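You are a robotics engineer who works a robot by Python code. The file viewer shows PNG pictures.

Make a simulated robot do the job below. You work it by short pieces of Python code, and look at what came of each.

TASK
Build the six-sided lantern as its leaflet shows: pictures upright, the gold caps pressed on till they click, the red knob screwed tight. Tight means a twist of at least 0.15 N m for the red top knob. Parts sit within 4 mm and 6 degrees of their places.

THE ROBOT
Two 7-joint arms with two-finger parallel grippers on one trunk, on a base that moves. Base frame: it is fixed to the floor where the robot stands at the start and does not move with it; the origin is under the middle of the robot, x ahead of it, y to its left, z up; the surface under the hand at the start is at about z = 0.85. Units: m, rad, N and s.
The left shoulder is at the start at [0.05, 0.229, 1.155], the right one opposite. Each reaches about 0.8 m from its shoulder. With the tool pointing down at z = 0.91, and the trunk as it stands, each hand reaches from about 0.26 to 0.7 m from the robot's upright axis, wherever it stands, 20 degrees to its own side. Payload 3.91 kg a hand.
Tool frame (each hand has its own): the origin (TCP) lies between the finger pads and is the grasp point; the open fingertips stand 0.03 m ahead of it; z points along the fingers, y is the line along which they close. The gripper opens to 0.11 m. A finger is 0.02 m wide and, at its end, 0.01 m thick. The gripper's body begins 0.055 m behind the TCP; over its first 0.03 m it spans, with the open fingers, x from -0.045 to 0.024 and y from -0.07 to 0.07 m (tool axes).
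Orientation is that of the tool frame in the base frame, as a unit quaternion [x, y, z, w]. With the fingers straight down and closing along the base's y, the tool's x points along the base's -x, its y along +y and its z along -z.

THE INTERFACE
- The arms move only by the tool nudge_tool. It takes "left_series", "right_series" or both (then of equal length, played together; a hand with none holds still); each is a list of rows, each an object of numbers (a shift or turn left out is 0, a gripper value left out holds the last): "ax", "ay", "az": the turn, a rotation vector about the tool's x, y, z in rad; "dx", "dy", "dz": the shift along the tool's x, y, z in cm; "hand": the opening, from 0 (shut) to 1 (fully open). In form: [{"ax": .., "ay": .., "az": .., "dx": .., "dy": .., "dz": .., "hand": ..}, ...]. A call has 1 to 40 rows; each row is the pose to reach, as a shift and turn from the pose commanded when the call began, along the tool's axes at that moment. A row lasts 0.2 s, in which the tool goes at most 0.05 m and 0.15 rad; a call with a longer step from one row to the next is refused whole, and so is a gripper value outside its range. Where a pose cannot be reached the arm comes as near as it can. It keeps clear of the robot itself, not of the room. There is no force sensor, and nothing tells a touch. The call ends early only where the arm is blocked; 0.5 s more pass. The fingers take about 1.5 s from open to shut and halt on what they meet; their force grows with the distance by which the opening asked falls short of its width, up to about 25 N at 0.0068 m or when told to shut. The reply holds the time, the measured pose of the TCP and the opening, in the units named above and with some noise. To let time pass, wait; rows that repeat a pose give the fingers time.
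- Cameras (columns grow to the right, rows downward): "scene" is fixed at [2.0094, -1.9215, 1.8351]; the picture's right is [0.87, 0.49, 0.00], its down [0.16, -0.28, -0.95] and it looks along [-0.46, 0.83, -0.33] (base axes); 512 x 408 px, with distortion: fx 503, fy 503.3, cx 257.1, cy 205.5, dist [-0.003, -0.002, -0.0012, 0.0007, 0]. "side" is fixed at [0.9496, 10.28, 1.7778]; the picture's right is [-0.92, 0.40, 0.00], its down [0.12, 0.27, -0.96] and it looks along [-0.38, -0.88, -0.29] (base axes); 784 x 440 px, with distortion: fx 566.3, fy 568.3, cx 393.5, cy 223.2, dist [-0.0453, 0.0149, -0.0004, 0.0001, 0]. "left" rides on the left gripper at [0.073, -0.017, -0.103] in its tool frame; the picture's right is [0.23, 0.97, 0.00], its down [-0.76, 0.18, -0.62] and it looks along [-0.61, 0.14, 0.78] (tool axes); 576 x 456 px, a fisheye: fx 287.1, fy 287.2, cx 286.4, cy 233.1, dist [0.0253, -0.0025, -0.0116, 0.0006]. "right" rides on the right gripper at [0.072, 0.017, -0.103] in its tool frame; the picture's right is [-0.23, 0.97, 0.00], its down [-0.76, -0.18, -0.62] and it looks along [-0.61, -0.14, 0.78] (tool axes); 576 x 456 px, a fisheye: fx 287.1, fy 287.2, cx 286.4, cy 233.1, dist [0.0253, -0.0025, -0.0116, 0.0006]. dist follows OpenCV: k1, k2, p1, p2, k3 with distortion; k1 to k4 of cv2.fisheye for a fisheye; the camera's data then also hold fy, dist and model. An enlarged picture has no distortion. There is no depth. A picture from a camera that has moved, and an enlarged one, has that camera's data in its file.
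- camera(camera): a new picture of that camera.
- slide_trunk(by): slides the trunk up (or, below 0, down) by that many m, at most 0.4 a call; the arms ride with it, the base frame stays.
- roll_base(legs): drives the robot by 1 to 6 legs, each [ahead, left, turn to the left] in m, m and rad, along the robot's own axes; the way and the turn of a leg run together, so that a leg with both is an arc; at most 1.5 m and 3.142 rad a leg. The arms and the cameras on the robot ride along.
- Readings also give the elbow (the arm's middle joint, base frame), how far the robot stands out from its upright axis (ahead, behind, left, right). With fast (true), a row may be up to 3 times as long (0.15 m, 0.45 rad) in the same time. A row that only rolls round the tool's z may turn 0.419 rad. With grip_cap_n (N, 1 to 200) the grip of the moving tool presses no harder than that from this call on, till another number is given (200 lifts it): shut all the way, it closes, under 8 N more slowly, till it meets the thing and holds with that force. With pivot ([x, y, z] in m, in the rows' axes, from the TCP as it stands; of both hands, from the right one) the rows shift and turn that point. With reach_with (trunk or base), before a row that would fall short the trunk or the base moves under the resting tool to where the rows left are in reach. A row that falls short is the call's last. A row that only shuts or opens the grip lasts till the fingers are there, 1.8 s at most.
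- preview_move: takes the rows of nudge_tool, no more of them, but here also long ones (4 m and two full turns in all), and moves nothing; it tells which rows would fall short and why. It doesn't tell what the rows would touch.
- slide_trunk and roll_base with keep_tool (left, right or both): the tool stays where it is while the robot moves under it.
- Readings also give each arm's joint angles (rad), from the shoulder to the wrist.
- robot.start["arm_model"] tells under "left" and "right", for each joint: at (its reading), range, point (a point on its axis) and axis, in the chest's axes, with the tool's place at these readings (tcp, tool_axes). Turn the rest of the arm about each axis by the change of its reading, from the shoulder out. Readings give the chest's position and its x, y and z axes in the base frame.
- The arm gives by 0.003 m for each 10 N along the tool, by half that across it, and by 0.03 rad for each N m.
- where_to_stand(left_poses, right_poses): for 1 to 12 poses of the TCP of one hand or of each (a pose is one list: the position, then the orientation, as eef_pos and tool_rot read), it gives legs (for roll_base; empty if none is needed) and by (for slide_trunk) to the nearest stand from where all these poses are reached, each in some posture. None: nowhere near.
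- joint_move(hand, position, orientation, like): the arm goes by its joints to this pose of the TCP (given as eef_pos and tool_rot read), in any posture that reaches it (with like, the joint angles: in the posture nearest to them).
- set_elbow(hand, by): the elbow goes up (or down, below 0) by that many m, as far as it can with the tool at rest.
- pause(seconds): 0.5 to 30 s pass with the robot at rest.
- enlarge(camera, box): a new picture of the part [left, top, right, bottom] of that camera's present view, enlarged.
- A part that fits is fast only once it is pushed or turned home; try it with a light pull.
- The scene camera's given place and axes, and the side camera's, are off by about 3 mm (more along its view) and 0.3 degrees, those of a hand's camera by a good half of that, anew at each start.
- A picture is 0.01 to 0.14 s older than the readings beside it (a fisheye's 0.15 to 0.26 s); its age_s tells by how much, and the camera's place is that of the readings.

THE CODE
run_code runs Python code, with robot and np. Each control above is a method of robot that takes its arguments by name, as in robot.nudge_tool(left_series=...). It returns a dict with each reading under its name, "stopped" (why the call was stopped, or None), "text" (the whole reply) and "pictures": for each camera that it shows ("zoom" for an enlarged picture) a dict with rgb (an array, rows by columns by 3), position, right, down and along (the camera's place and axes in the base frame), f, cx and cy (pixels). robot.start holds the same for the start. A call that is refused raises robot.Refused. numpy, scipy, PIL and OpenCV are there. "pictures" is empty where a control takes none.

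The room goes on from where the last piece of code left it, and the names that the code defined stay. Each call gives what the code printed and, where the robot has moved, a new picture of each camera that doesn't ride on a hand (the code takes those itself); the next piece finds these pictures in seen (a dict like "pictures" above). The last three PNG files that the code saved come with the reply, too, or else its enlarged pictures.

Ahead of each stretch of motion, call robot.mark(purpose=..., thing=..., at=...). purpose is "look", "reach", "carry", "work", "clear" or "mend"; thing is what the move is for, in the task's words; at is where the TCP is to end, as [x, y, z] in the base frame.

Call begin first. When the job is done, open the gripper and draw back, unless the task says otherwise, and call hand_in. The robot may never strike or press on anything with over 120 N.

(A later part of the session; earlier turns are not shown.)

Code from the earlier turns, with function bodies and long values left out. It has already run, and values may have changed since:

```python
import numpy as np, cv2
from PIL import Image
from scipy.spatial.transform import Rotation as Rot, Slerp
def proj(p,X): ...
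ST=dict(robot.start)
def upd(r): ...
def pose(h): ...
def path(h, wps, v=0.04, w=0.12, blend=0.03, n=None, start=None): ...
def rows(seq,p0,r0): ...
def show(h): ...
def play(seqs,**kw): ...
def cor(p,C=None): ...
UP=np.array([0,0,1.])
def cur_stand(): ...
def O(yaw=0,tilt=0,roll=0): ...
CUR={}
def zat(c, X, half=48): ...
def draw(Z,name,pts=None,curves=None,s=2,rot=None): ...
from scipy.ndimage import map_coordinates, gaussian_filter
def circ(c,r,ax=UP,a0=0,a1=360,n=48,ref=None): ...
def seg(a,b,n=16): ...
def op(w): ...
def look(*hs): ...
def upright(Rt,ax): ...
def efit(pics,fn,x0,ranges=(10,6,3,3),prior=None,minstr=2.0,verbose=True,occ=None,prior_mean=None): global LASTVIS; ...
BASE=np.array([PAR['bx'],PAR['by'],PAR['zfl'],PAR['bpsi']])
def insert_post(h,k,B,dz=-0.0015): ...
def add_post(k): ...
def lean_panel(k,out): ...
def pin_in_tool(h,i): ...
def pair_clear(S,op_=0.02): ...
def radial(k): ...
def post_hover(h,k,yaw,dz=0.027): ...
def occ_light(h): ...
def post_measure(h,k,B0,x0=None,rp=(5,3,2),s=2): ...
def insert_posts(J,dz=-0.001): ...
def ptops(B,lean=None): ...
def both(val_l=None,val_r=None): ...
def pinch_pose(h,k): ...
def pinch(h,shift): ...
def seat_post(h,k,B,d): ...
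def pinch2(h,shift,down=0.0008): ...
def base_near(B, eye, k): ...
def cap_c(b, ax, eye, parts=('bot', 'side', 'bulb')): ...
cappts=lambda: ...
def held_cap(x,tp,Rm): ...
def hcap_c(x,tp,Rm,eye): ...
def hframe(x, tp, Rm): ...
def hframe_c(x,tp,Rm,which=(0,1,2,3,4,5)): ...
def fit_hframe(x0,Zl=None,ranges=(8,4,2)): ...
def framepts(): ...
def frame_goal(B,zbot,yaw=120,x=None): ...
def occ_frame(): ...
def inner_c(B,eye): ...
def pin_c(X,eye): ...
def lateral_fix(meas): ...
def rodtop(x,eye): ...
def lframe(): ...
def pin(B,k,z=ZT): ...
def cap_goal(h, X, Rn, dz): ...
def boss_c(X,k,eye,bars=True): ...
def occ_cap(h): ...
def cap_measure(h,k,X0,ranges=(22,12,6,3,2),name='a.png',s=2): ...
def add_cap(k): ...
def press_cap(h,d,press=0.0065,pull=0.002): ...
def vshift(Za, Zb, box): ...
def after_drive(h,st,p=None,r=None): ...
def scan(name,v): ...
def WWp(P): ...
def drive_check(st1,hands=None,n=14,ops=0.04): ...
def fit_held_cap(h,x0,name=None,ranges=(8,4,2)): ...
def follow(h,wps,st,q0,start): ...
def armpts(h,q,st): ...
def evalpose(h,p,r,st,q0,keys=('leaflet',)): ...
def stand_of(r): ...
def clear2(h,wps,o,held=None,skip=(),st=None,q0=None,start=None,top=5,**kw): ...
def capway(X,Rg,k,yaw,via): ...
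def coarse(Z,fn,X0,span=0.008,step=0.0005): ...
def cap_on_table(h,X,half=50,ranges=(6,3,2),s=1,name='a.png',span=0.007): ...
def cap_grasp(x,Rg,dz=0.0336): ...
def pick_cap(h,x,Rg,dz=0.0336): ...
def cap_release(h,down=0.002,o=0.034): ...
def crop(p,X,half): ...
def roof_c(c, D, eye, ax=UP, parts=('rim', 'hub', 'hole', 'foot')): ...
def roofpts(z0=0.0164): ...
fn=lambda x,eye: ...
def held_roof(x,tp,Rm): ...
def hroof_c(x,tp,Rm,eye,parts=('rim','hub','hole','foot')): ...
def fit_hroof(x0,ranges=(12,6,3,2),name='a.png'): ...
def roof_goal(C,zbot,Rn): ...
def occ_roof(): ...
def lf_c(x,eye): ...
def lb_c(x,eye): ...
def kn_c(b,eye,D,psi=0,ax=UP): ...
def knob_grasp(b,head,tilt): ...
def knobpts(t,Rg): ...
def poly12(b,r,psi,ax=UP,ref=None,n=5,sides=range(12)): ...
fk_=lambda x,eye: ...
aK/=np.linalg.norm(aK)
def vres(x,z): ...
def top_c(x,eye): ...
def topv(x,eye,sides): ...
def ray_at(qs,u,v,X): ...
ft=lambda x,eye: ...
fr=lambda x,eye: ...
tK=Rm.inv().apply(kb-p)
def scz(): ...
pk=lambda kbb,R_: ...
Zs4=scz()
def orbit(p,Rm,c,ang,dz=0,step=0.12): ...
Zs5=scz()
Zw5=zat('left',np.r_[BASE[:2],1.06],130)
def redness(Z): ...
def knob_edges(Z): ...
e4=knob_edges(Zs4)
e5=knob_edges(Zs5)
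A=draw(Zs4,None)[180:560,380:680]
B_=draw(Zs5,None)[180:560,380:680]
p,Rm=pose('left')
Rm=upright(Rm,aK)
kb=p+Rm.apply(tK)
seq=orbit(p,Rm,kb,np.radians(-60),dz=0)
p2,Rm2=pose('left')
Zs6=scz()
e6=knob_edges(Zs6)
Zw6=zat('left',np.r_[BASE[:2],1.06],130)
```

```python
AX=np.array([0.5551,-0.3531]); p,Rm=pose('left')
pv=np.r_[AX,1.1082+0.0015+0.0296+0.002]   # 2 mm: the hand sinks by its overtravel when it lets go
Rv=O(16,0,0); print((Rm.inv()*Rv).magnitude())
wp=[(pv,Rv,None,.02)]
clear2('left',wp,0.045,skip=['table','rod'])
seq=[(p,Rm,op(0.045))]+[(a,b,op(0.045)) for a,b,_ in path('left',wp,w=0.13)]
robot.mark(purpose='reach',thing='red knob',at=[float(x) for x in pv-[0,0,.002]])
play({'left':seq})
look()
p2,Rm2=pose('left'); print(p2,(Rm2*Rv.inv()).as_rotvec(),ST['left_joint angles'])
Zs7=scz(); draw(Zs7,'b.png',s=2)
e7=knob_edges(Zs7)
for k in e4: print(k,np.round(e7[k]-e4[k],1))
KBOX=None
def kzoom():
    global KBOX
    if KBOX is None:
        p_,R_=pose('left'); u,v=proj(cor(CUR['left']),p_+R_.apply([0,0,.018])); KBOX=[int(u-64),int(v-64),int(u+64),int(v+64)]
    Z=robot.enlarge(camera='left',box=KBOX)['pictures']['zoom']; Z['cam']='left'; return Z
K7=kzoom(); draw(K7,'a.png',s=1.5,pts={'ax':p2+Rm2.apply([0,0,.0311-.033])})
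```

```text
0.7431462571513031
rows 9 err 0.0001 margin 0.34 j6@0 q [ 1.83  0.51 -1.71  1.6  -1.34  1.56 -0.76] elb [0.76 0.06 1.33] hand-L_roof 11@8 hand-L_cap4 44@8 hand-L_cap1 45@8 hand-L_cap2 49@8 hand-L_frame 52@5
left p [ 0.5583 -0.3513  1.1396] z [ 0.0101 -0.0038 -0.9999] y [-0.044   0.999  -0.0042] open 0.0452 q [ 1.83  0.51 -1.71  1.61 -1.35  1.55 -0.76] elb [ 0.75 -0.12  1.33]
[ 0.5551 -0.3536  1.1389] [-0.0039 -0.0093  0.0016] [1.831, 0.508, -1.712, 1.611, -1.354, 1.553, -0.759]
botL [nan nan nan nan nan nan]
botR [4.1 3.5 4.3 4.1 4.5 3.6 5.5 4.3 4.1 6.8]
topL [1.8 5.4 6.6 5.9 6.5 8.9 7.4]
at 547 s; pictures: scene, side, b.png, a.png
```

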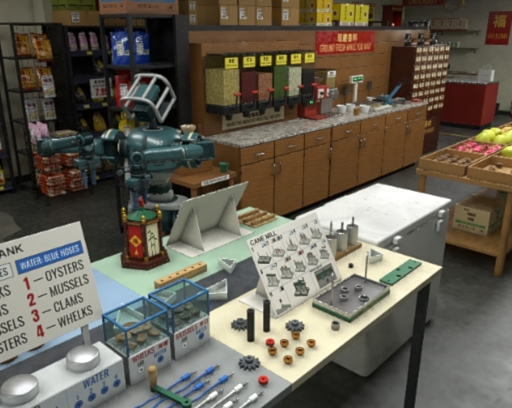

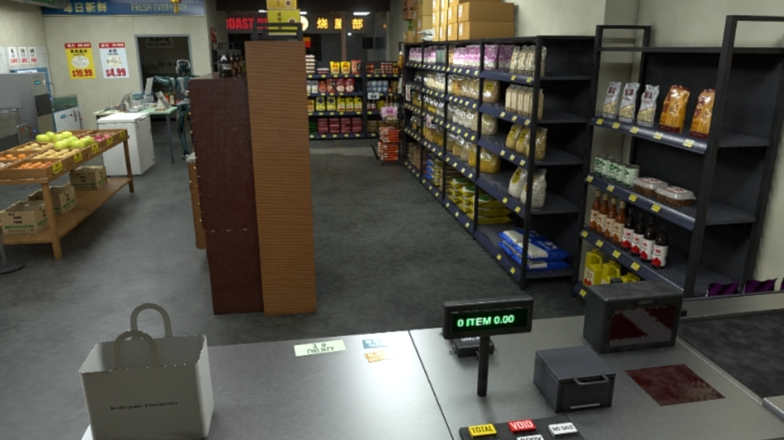

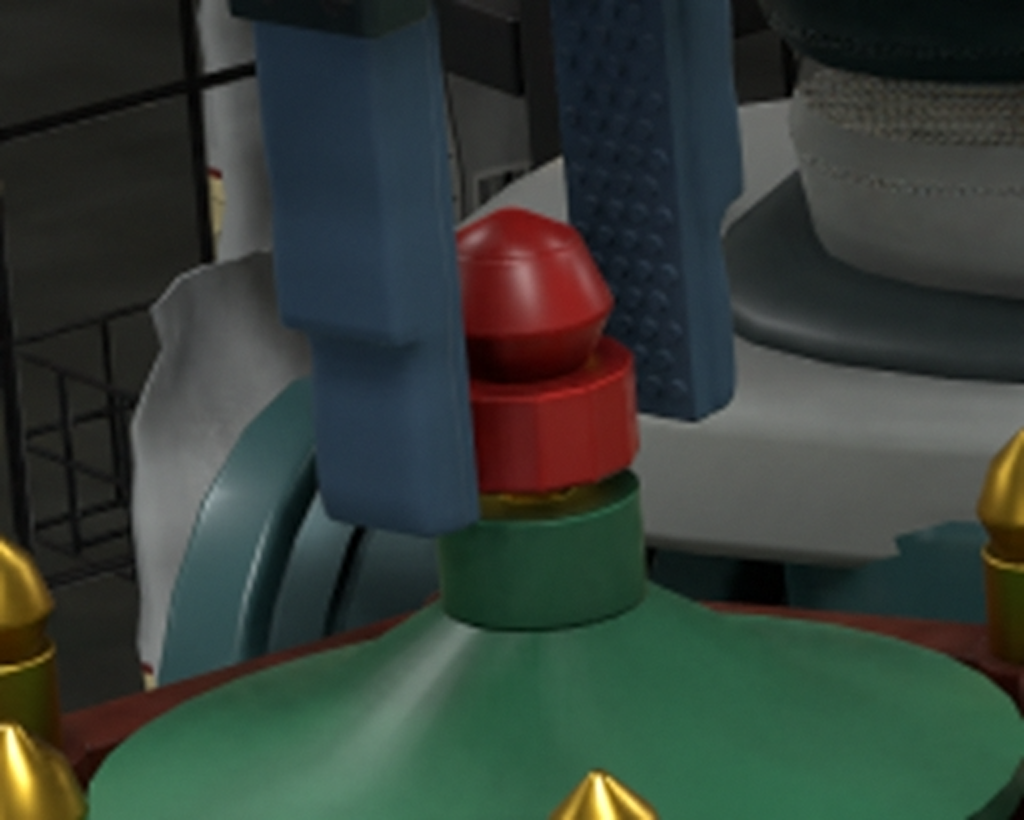

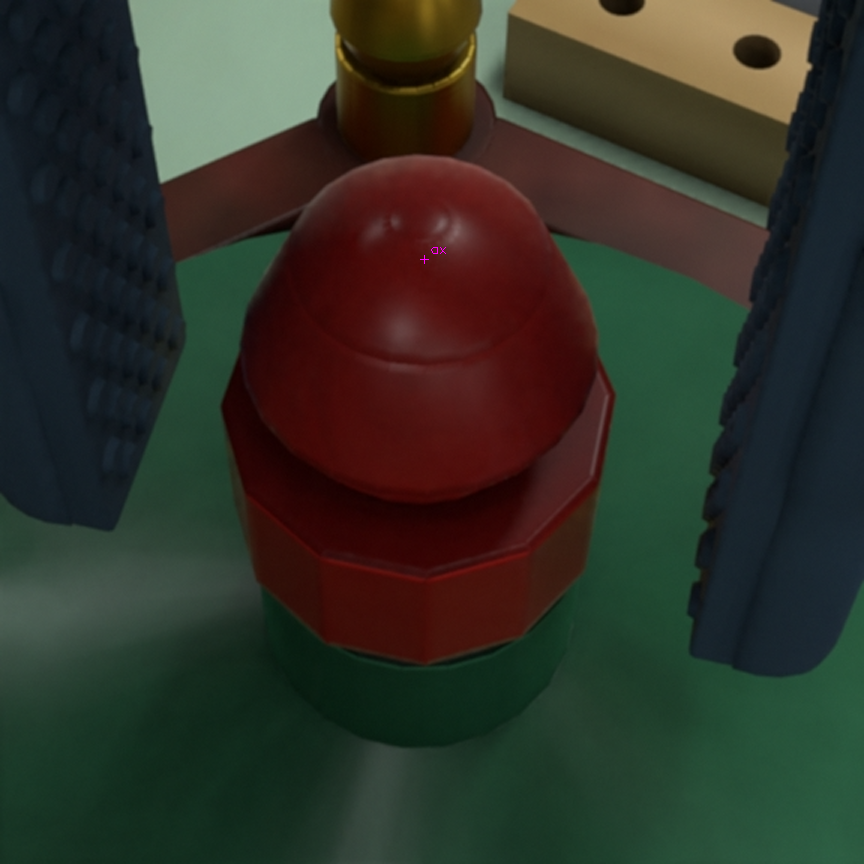

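```python
def knob_fit(K,x0,name=None,ranges=(14,8,4,3)):
    # x: centre of the prism's top (3), vertex angle
    eye=cor(K)['position']; a_eye=np.arctan2(*(eye-x0[:3])[[1,0]])
    an=(x0[3]+np.radians(30*np.arange(12)+15)-a_eye+np.pi)%(2*np.pi)-np.pi
    top=[k for k in range(12) if abs(an[k])<np.radians(112)]; bot=[k for k in range(12) if abs(an[k])<np.radians(62)]
    def fn(x,e):
        L=poly12(x[:3],.0149,x[3],sides=top,n=7)+poly12(x[:3]-[0,0,.0139],.0149,x[3],sides=bot,n=7)
        for k in range(12):
            a=x[3]+np.radians(30*k)
            if abs((x0[3]+np.radians(30*k)-a_eye+np.pi)%(2*np.pi)-np.pi)<np.radians(50):
                V_=x[:3]+.0149*np.array([np.cos(a),np.sin(a),0]); L.append(seg(V_-[0,0,.002],V_-[0,0,.012],6))
        L.append(circ(x[:3]+[0,0,.0071],.0128,UP,-100,100,24,ref=eye-x0[:3]))
        return L
    x=efit([K],fn,x0,ranges=ranges,minstr=1.0)
    if name: draw(K,name,curves=fn(x,None),s=1.5)
    return x
p2,Rm2=pose('left')
yv=Rm2.apply([0,1,0]); a0=np.arctan2(yv[1],yv[0])+np.radians(15)
x7=knob_fit(K7,np.r_[p2+Rm2.apply([0,0,.015]),a0],'a.png')
print('in tool',Rm2.inv().apply(x7[:3]-p2),np.degrees(x7[3]-a0))
def roll_seq(p0,R0,ang,first=None,dz=0,hand=None,step=0.40):
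    # pure rolls about the vertical tool axis; ang>0 = anticlockwise seen from above
    n=int(np.ceil(abs(ang)/step))+1; s=np.r_[0.5,np.ones(max(n-2,0)),0.5].cumsum(); s/=s[-1]
    return [(p0+[0,0,dz*f],R0*Rot.from_rotvec([0,0,-ang*f]),hand) for f in s]
for tot in(180,210):
    seq=roll_seq(p2,Rm2,np.radians(tot))
    r=robot.preview_move(left_series=rows(seq,p2,Rm2)); print(tot,r['text'][:600])
```

```text
efit [ 0.5545 -0.3534  1.1241  1.8837] n 126 med 0.40 in 0.78
in tool [0.0007 0.0003 0.0148] 0.4602248833640559
180 every row is in reach
210 left hand would fall short: row 10, 11 (row 10: joint 7 at its end (1 is at the shoulder); short by 0.0 m and 0.524 rad; another posture of the arm reaches the last pose; with reach_with the robot looks for a place from which the rows are in reach)
at 547 s; pictures: scene, side, a.png
```

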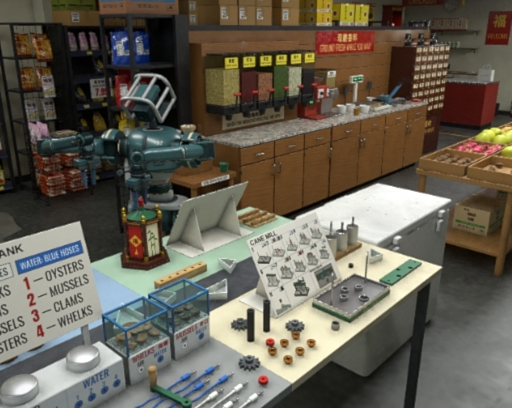

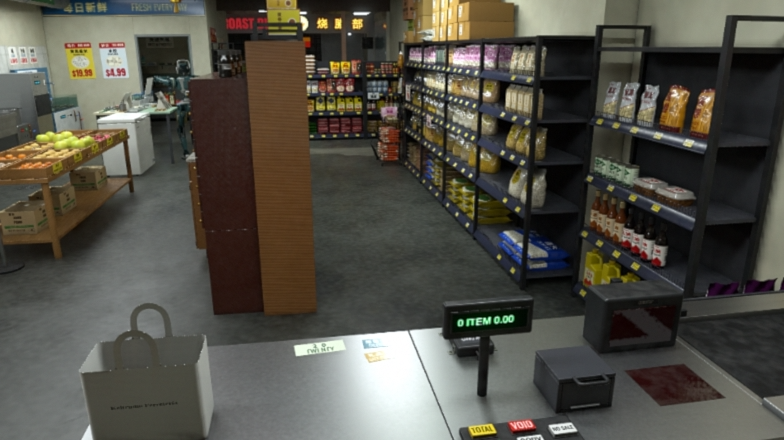

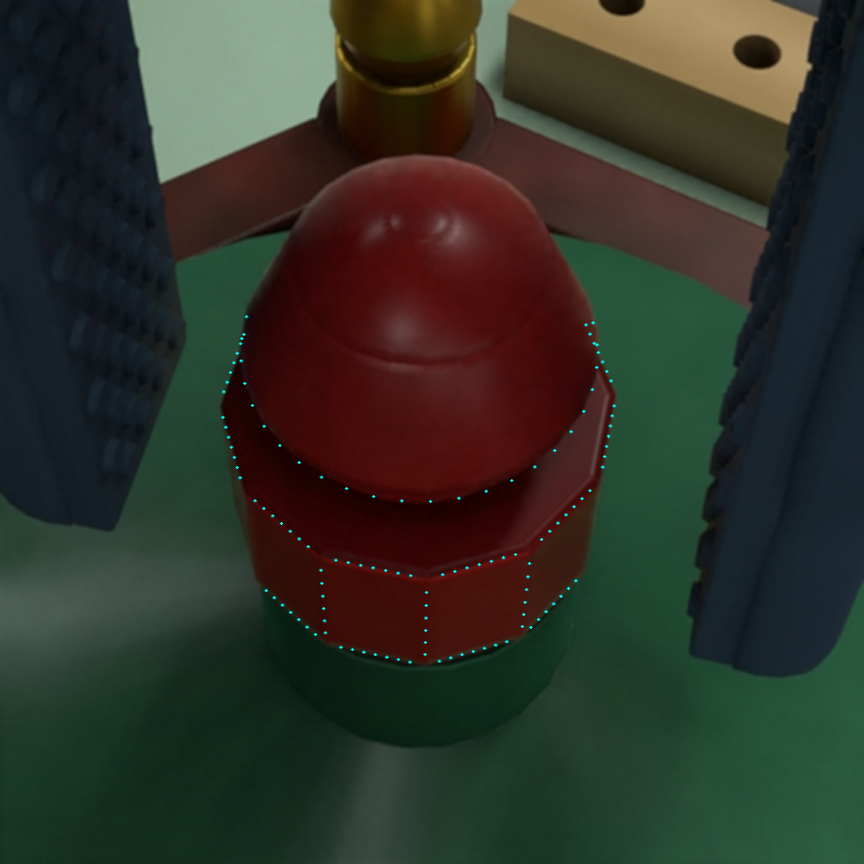

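```python
for tot in(190,195,200,205,-100,-105,-110,-115,-120):
    seq=roll_seq(p2,Rm2,np.radians(tot))
    r=robot.preview_move(left_series=rows(seq,p2,Rm2)); print(tot,round(-0.759+np.radians(tot),2),r['text'][:130])
```

```text
190 2.56 left hand would fall short: row 10 (row 10: joint 7 at its end (1 is at the shoulder); short by 0.0 m and 0.681 rad; another postu
195 2.64 left hand would fall short: row 9, 10 (row 9: joint 7 at its end (1 is at the shoulder); short by 0.002 m and 0.785 rad; another p
200 2.73 left hand would fall short: row 9, 10 (row 9: joint 7 at its end (1 is at the shoulder); short by 0.0 m and 0.716 rad; another pos
205 2.82 left hand would fall short: row 9, 10 (row 9: joint 7 at its end (1 is at the shoulder); short by 0.0 m and 0.628 rad; another pos
-100 -2.5 every row is in reach
-105 -2.59 every row is in reach
-110 -2.68 every row is in reach
-115 -2.77 every row is in reach
-120 -2.85 every row is in reach
at 547 s; pictures: scene, side
```

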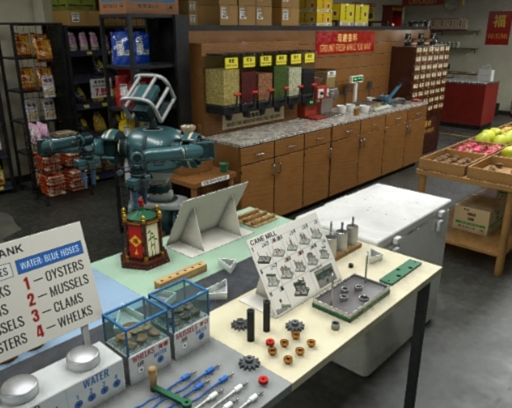

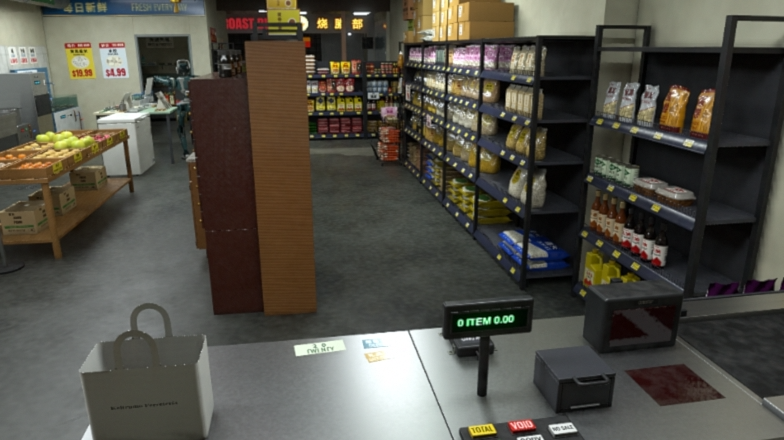

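```python
def rows_u(seq,p0,r0):
    out=rows(seq,p0,r0); prev=np.zeros(3)
    for o in out:
        v=np.array([o['ax'],o['ay'],o['az']]); n=np.linalg.norm(v)
        if n>1e-6:
            v=min((v*(1+2*np.pi*k/n) for k in(-1,0,1)),key=lambda u:np.linalg.norm(u-prev))
        prev=v; o['ax'],o['ay'],o['az']=map(float,v)
    return out
for tot in(195,200,205,210,215,-125,-130):
    seq=roll_seq(p2,Rm2,np.radians(tot))
    r=robot.preview_move(left_series=rows_u(seq,p2,Rm2)); print(tot,round(-0.759+np.radians(tot),2),r['text'][:130])
```

```text
195 2.64 every row is in reach
200 2.73 every row is in reach
205 2.82 every row is in reach
210 2.91 every row is in reach
215 2.99 every row is in reach
-125 -2.94 every row is in reach
-130 -3.03 every row is in reach
at 547 s; pictures: scene, side
```

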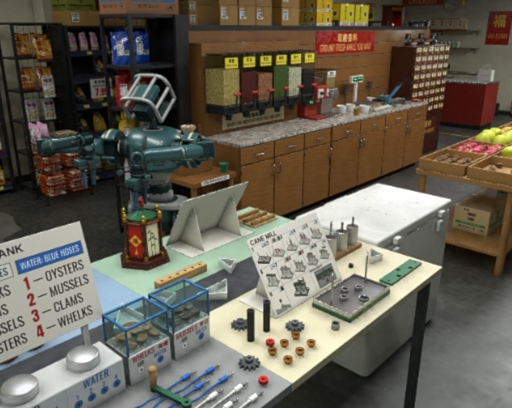

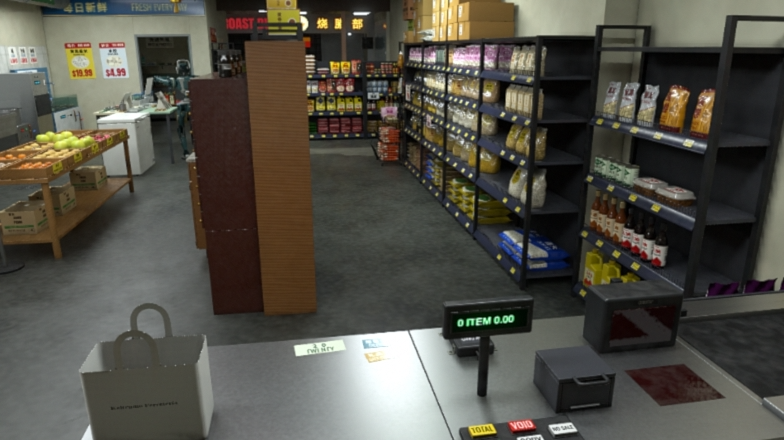

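```python
def playu(seq,h='left',**kw):
    p0,r0=pose(h); r=upd(robot.nudge_tool(**{h+'_series':rows_u(seq,p0,r0)},**kw))
    if r['stopped']: print('STOPPED',r['stopped'],r['text'])
    show(h); return r
def rolls(p0,R0,ang,dz=0,hand=None,step=0.40,first=0.1):
    sg=np.sign(ang); n=int(np.ceil((abs(ang)-first)/step+0.5)); s=np.r_[np.ones(n-1),0.5].cumsum(); s=np.r_[first,first+s/s[-1]*(abs(ang)-first)]
    return [(p0+[0,0,dz*a/abs(ang)],R0*Rot.from_rotvec([0,0,-sg*a]),hand) for a in s]
R1=upright(Rm2,np.array([0,0,-1.])); p1=np.r_[x7[:2],p2[2]+0.0022]
seq=rolls(p1,R1,np.radians(210))
robot.mark(purpose='reach',thing='red knob',at=[float(x) for x in p1])
playu(seq)
look()
def kmeas(name='a.png',zt=.0126,da=0):
    p_,R_=pose('left'); K=kzoom(); yv=R_.apply([0,1,0]); a0=np.arctan2(yv[1],yv[0])+np.radians(15)
    x=knob_fit(K,np.r_[p_+R_.apply([0,0,zt]),a0+da],name)
    t=R_.inv().apply(x[:3]-p_); print('knob top in tool',np.round(t*1000,2),'angle',round(np.degrees(x[3]-a0),2),'tool z',R_.apply([0,0,1]),'q7',ST['left_joint angles'][6],'open',ST['left_opening']); return K,x,t
K8,x8,t8=kmeas(zt=.017)
Zs8=scz(); draw(Zs8,'b.png',s=2)
```

```text
left p [ 0.5578 -0.3532  1.141 ] z [-0.0025  0.0014 -1.    ] y [ 0.5392 -0.8422 -0.0025] open 0.0452 q [ 2.07  0.44 -2.04  1.61 -1.12  1.34  2.83] elb [ 0.73 -0.11  1.39]
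efit [ 0.5563 -0.3531  1.1237 -0.7395] n 124 med 0.49 in 0.71
knob top in tool [-0.02  0.27 16.31] angle 0.26 tool z [ 0.0001  0.0029 -1.    ] q7 2.822 open 0.0452
at 550 s; pictures: scene, side, a.png, b.png
```

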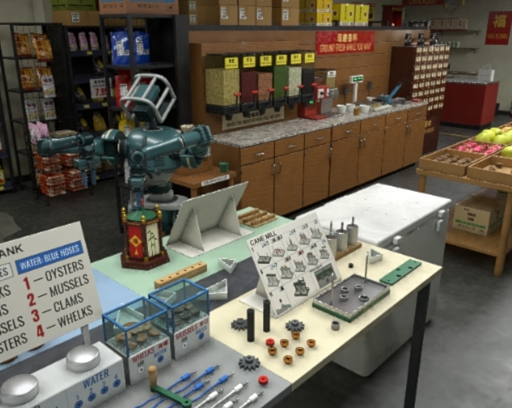

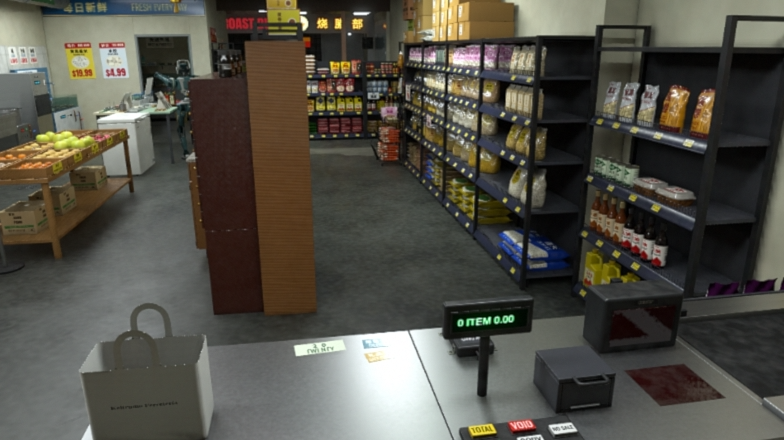

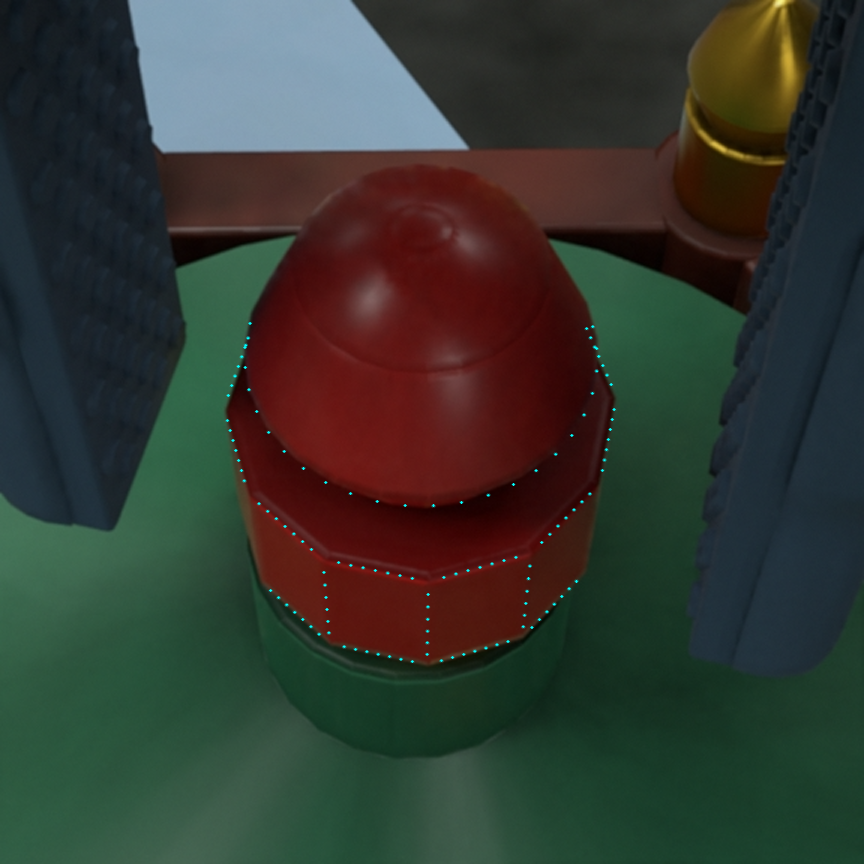

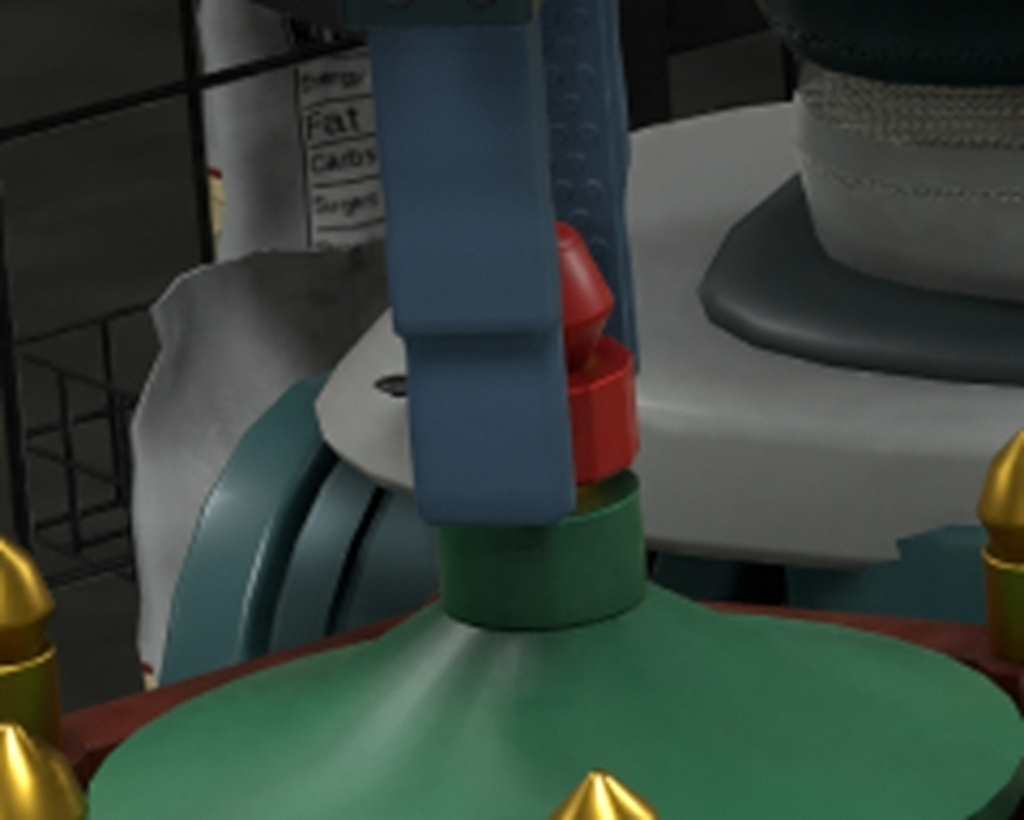

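```python
def stroke(deg,cap,dz,step=0.3,close=True):
    p_,R_=pose('left')
    seq=([(p_,R_,0.0)] if close else [])+rolls(p_,R_,-np.radians(deg),dz=dz,step=step)
    robot.mark(purpose='work',thing='red knob',at=[float(x) for x in seq[-1][0]])
    r=playu(seq,grip_cap_n=cap); look(); return r
def scene_check(ref=None,name='b.png'):
    Z=scz(); draw(Z,name,s=2); e=knob_edges(Z)
    for k in ('botL','botR'): print(k,np.round(e[k]-e4[k],1))
    print('roof',vshift(Zs4,Z,(430,540,660,660)),'capL',vshift(Zs4,Z,(0,720,90,880)),'capF',vshift(Zs4,Z,(550,760,660,880)))
    return Z
import warnings; warnings.filterwarnings('ignore')
stroke(330,4,-0.0011)
K9,x9,t9=kmeas(zt=.0163)
Zs9=scene_check()
```

```text
left p [ 0.5568 -0.3526  1.1384] z [ 0.0027 -0.0007 -1.    ] y [ 0.8859 -0.4639  0.0027] open 0.0283 q [ 1.75  0.52 -1.59  1.61 -1.42  1.63 -2.84] elb [ 0.75 -0.13  1.31]
efit [ 0.5554 -0.3528  1.1226 -0.2237] n 126 med 0.50 in 0.66
knob top in tool [ 0.19  0.03 15.74] angle -0.25 tool z [ 0.0019 -0.0012 -1.    ] q7 -2.845 open 0.0283
botL [ 8.2 13.4 13.1 13.3 12.9 13.3]
botR [30.6 31.  30.7  nan  nan  nan  nan  nan  nan  nan]
roof (np.int64(1), np.int64(1), 0.8642962574958801) capL (np.int64(0), np.int64(0), 0.9467855095863342) capF (np.int64(0), np.int64(0), 0.9697748422622681)
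at 556 s; pictures: scene, side, a.png, b.png
```

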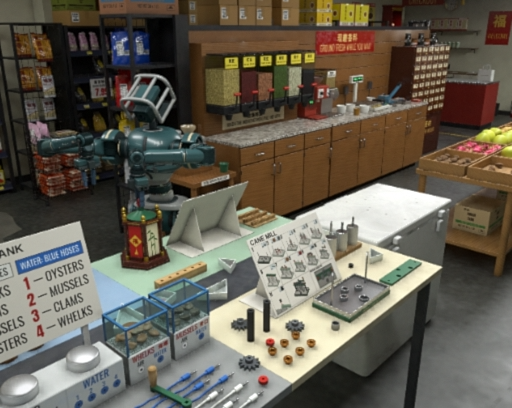

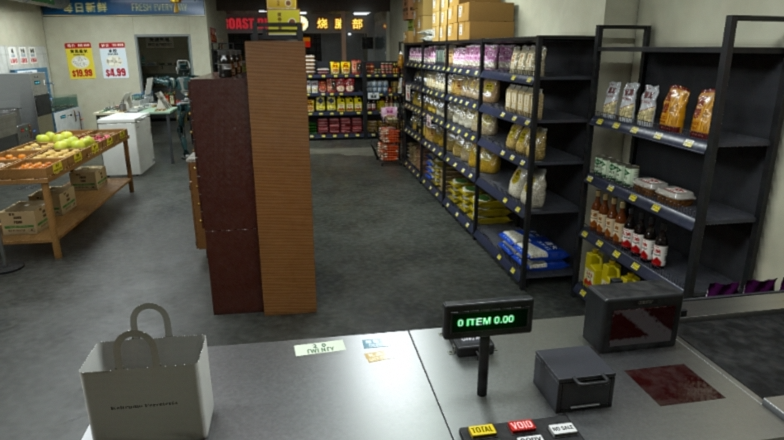

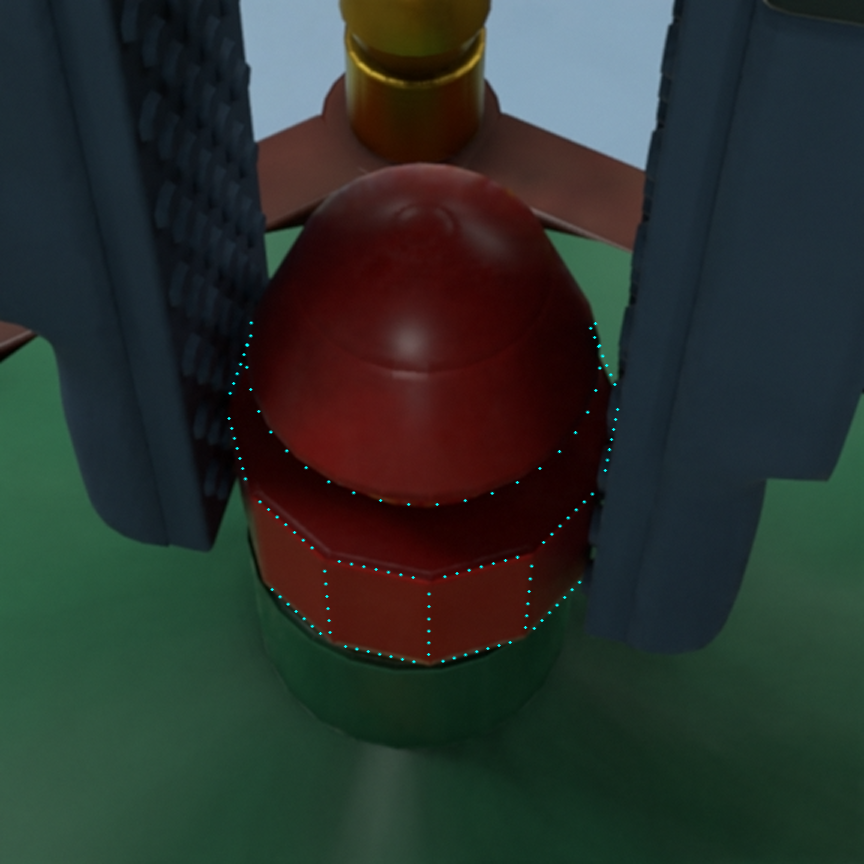

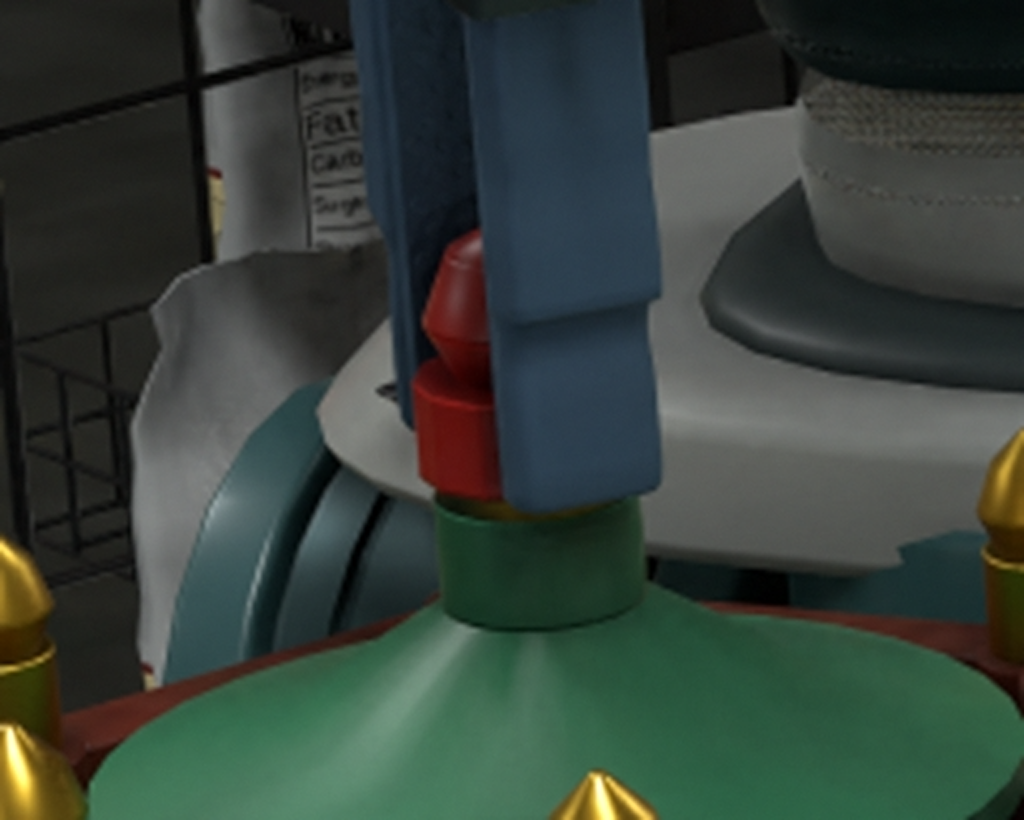

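```python
def windback(deg,dxyz=(0,0,0),o=0.038):
    p_,R_=pose('left'); p1=p_+np.array(dxyz)
    seq=[(p_,R_,op(o))]+rolls(p1,R_,np.radians(deg),hand=op(o))
    robot.mark(purpose='reach',thing='red knob',at=[float(x) for x in p1])
    r=playu(seq,grip_cap_n=200); look(); return r
windback(330,(0,0,0.0012))
K10,x10,t10=kmeas('c.png',zt=.017)
if np.hypot(*t10[:2])<0.0008 and 0.016<t10[2]<0.020:
    stroke(330,4,-0.0012)
    K11,x11,t11=kmeas(zt=.017)
Zs11=scene_check()
```

```text
left p [ 0.5567 -0.3521  1.1409] z [ 0.0014  0.0025 -1.    ] y [ 0.5376 -0.8432 -0.0014] open 0.0376 q [ 2.07  0.44 -2.04  1.61 -1.12  1.34  2.83] elb [ 0.73 -0.12  1.39]
efit [ 0.5564 -0.3521  1.1229 -0.7463] n 126 med 0.48 in 0.73
knob top in tool [ 0.21  0.52 17.68] angle -0.07 tool z [ 0.0015  0.0032 -1.    ] q7 2.822 open 0.0376
left p [ 0.5567 -0.3531  1.1399] z [-0.0027  0.0007 -1.    ] y [ 0.8864 -0.463  -0.0027] open 0.0275 q [ 1.73  0.52 -1.58  1.61 -1.42  1.64 -2.84] elb [ 0.76 -0.13  1.31]
efit [ 0.5561 -0.3529  1.1223 -0.0855] n 126 med 0.55 in 0.62
knob top in tool [ 0.37  0.04 17.54] angle 7.72 tool z [-0.0025  0.0013 -1.    ] q7 -2.845 open 0.0275
botL [17.7 19.1 22.1 22.2 21.2 20.3]
botR [30.1 30.5 30.4 30.2 28.9 30.9 31.5 31.3  nan  nan]
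roof (np.int64(1), np.int64(1), 0.8595134615898132) capL (np.int64(0), np.int64(0), 0.9437435269355774) capF (np.int64(0), np.int64(0), 0.9683009386062622)
at 567 s; pictures: scene, side, c.png, a.png, b.png
```

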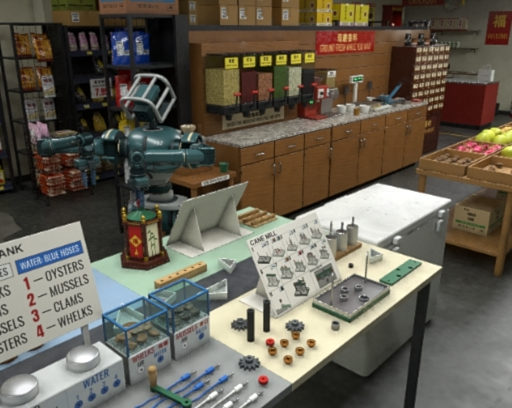

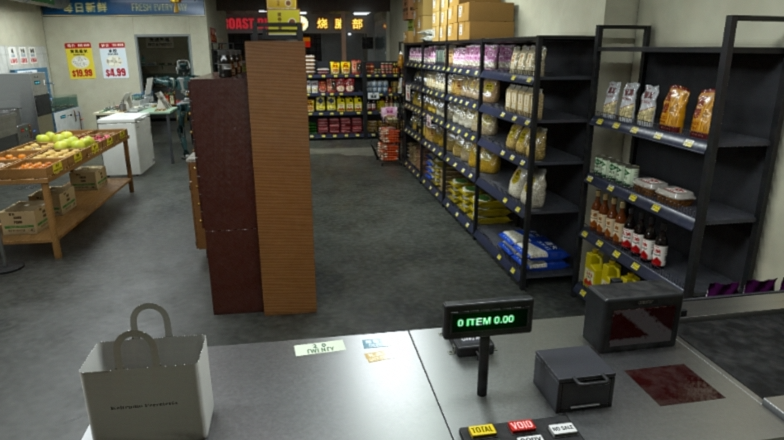

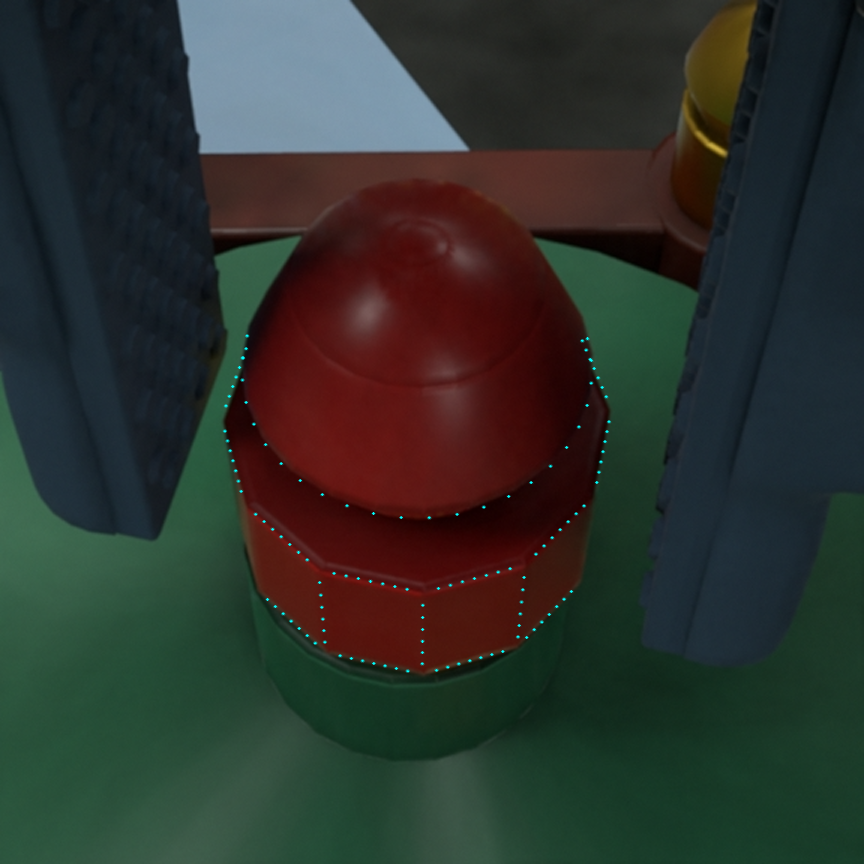

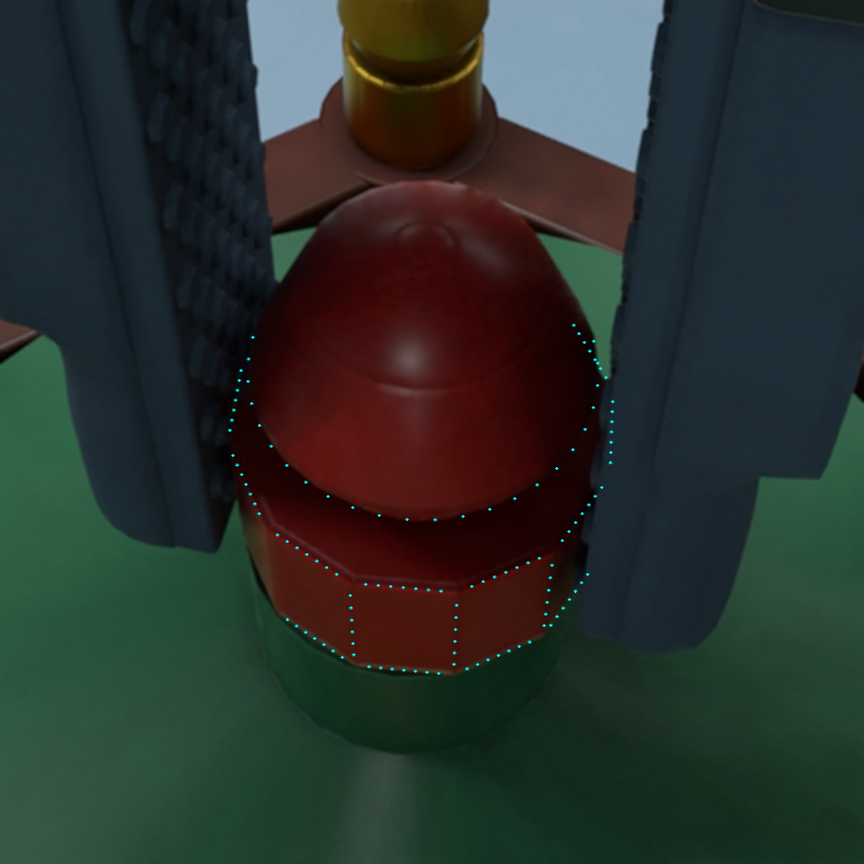

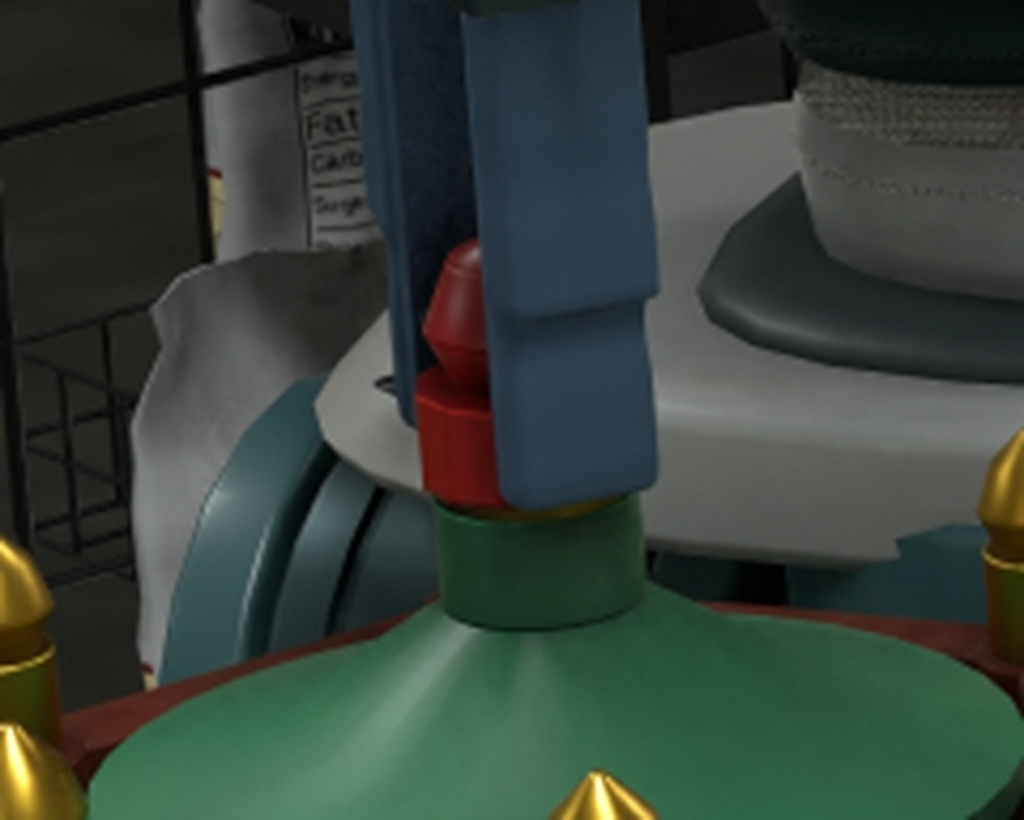

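```python
def subshift(Za,Zb,box,m=30):
    l,t,r_,b=box; A=draw(Za,None).astype(np.float32); Bm=draw(Zb,None).astype(np.float32)
    f=lambda a:np.clip((a[...,0]-np.maximum(a[...,1],a[...,2]))/(a.sum(2)/3+15),0,1.0)
    A=f(A);Bm=f(Bm)
    res=cv2.matchTemplate(Bm[t-m:b+m,l-m:r_+m],A[t:b,l:r_],cv2.TM_CCOEFF_NORMED); j=np.unravel_index(res.argmax(),res.shape)
    a,b_,c=res[j[0]-1,j[1]],res[j],res[j[0]+1,j[1]]; return int(j[1]-m),round(float(j[0]-m+0.5*(a-c)/(a-2*b_+c)),2),round(float(res.max()),3)
print('9->11',subshift(Zs9,Zs11,(400,225,470,420)),subshift(Zs9,Zs11,(405,450,490,520)))
print('5->9',subshift(Zs5,Zs9,(405,230,455,300)))
qs=cor(Zs4); X=np.r_[BASE[:2],1.11]; print('px/mm',(proj(qs,X)-proj(qs,X+[0,0,.001]))*2)
ims=[draw(Z_,None)[190:560,390:680] for Z_ in(Zs4,Zs7,Zs9,Zs11)]
Image.fromarray(cv2.resize(np.hstack(ims),None,fx=1.5,fy=1.5,interpolation=cv2.INTER_CUBIC)).save('a.png')
r=robot.camera(camera='left'); print(r['text'])
```

```text
9->11 (1, 7.51, 0.993) (3, 8.96, 0.992)
5->9 (-2, 11.82, 0.982)
px/mm [0.5502 6.831 ]
taken
at 567 s; pictures: a.png
```

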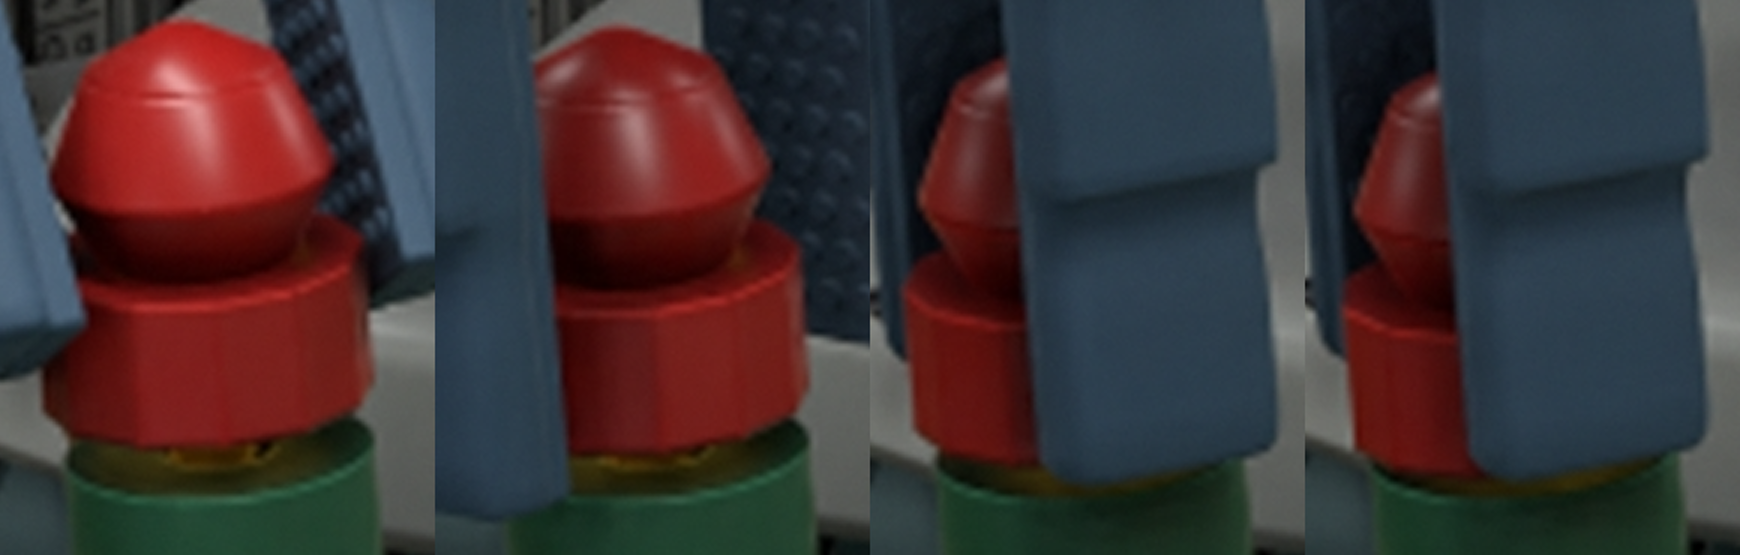

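```python
p_,R_=pose('left')
seq=[(p_,R_*Rot.from_rotvec([0,0,np.radians(a)]),None) for a in(4,8)]
robot.mark(purpose='work',thing='red knob',at=[float(x) for x in p_])
playu(seq); look()
K12,x12,t12=kmeas(zt=.0175,da=np.radians(11))
print('knob turned',np.degrees(x12[3]-x11[3]))
Zs12=scene_check()
```

```text
left p [ 0.5567 -0.3531  1.1399] z [-0.0036  0.0026 -1.    ] y [ 0.8142 -0.5805 -0.0045] open 0.0275 q [ 1.73  0.52 -1.57  1.61 -1.43  1.65 -2.98] elb [ 0.75 -0.13  1.3 ]
efit [ 0.5563 -0.3528  1.1214 -0.2253] n 131 med 0.62 in 0.60
knob top in tool [ 0.37  0.03 17.52] angle 7.66 tool z [-0.0028  0.0023 -1.    ] q7 -2.983 open 0.0275
knob turned -8.013080715060786
botL [17.2 20.5 21.8 21.7 19.8 19.5]
botR [30.4 31.  30.3 30.1 29.5 31.2 32.8  nan  nan  nan]
roof (np.int64(1), np.int64(1), 0.8533644676208496) capL (np.int64(0), np.int64(0), 0.9400102496147156) capF (np.int64(0), np.int64(0), 0.9670078754425049)
at 568 s; pictures: scene, side, a.png, b.png
```

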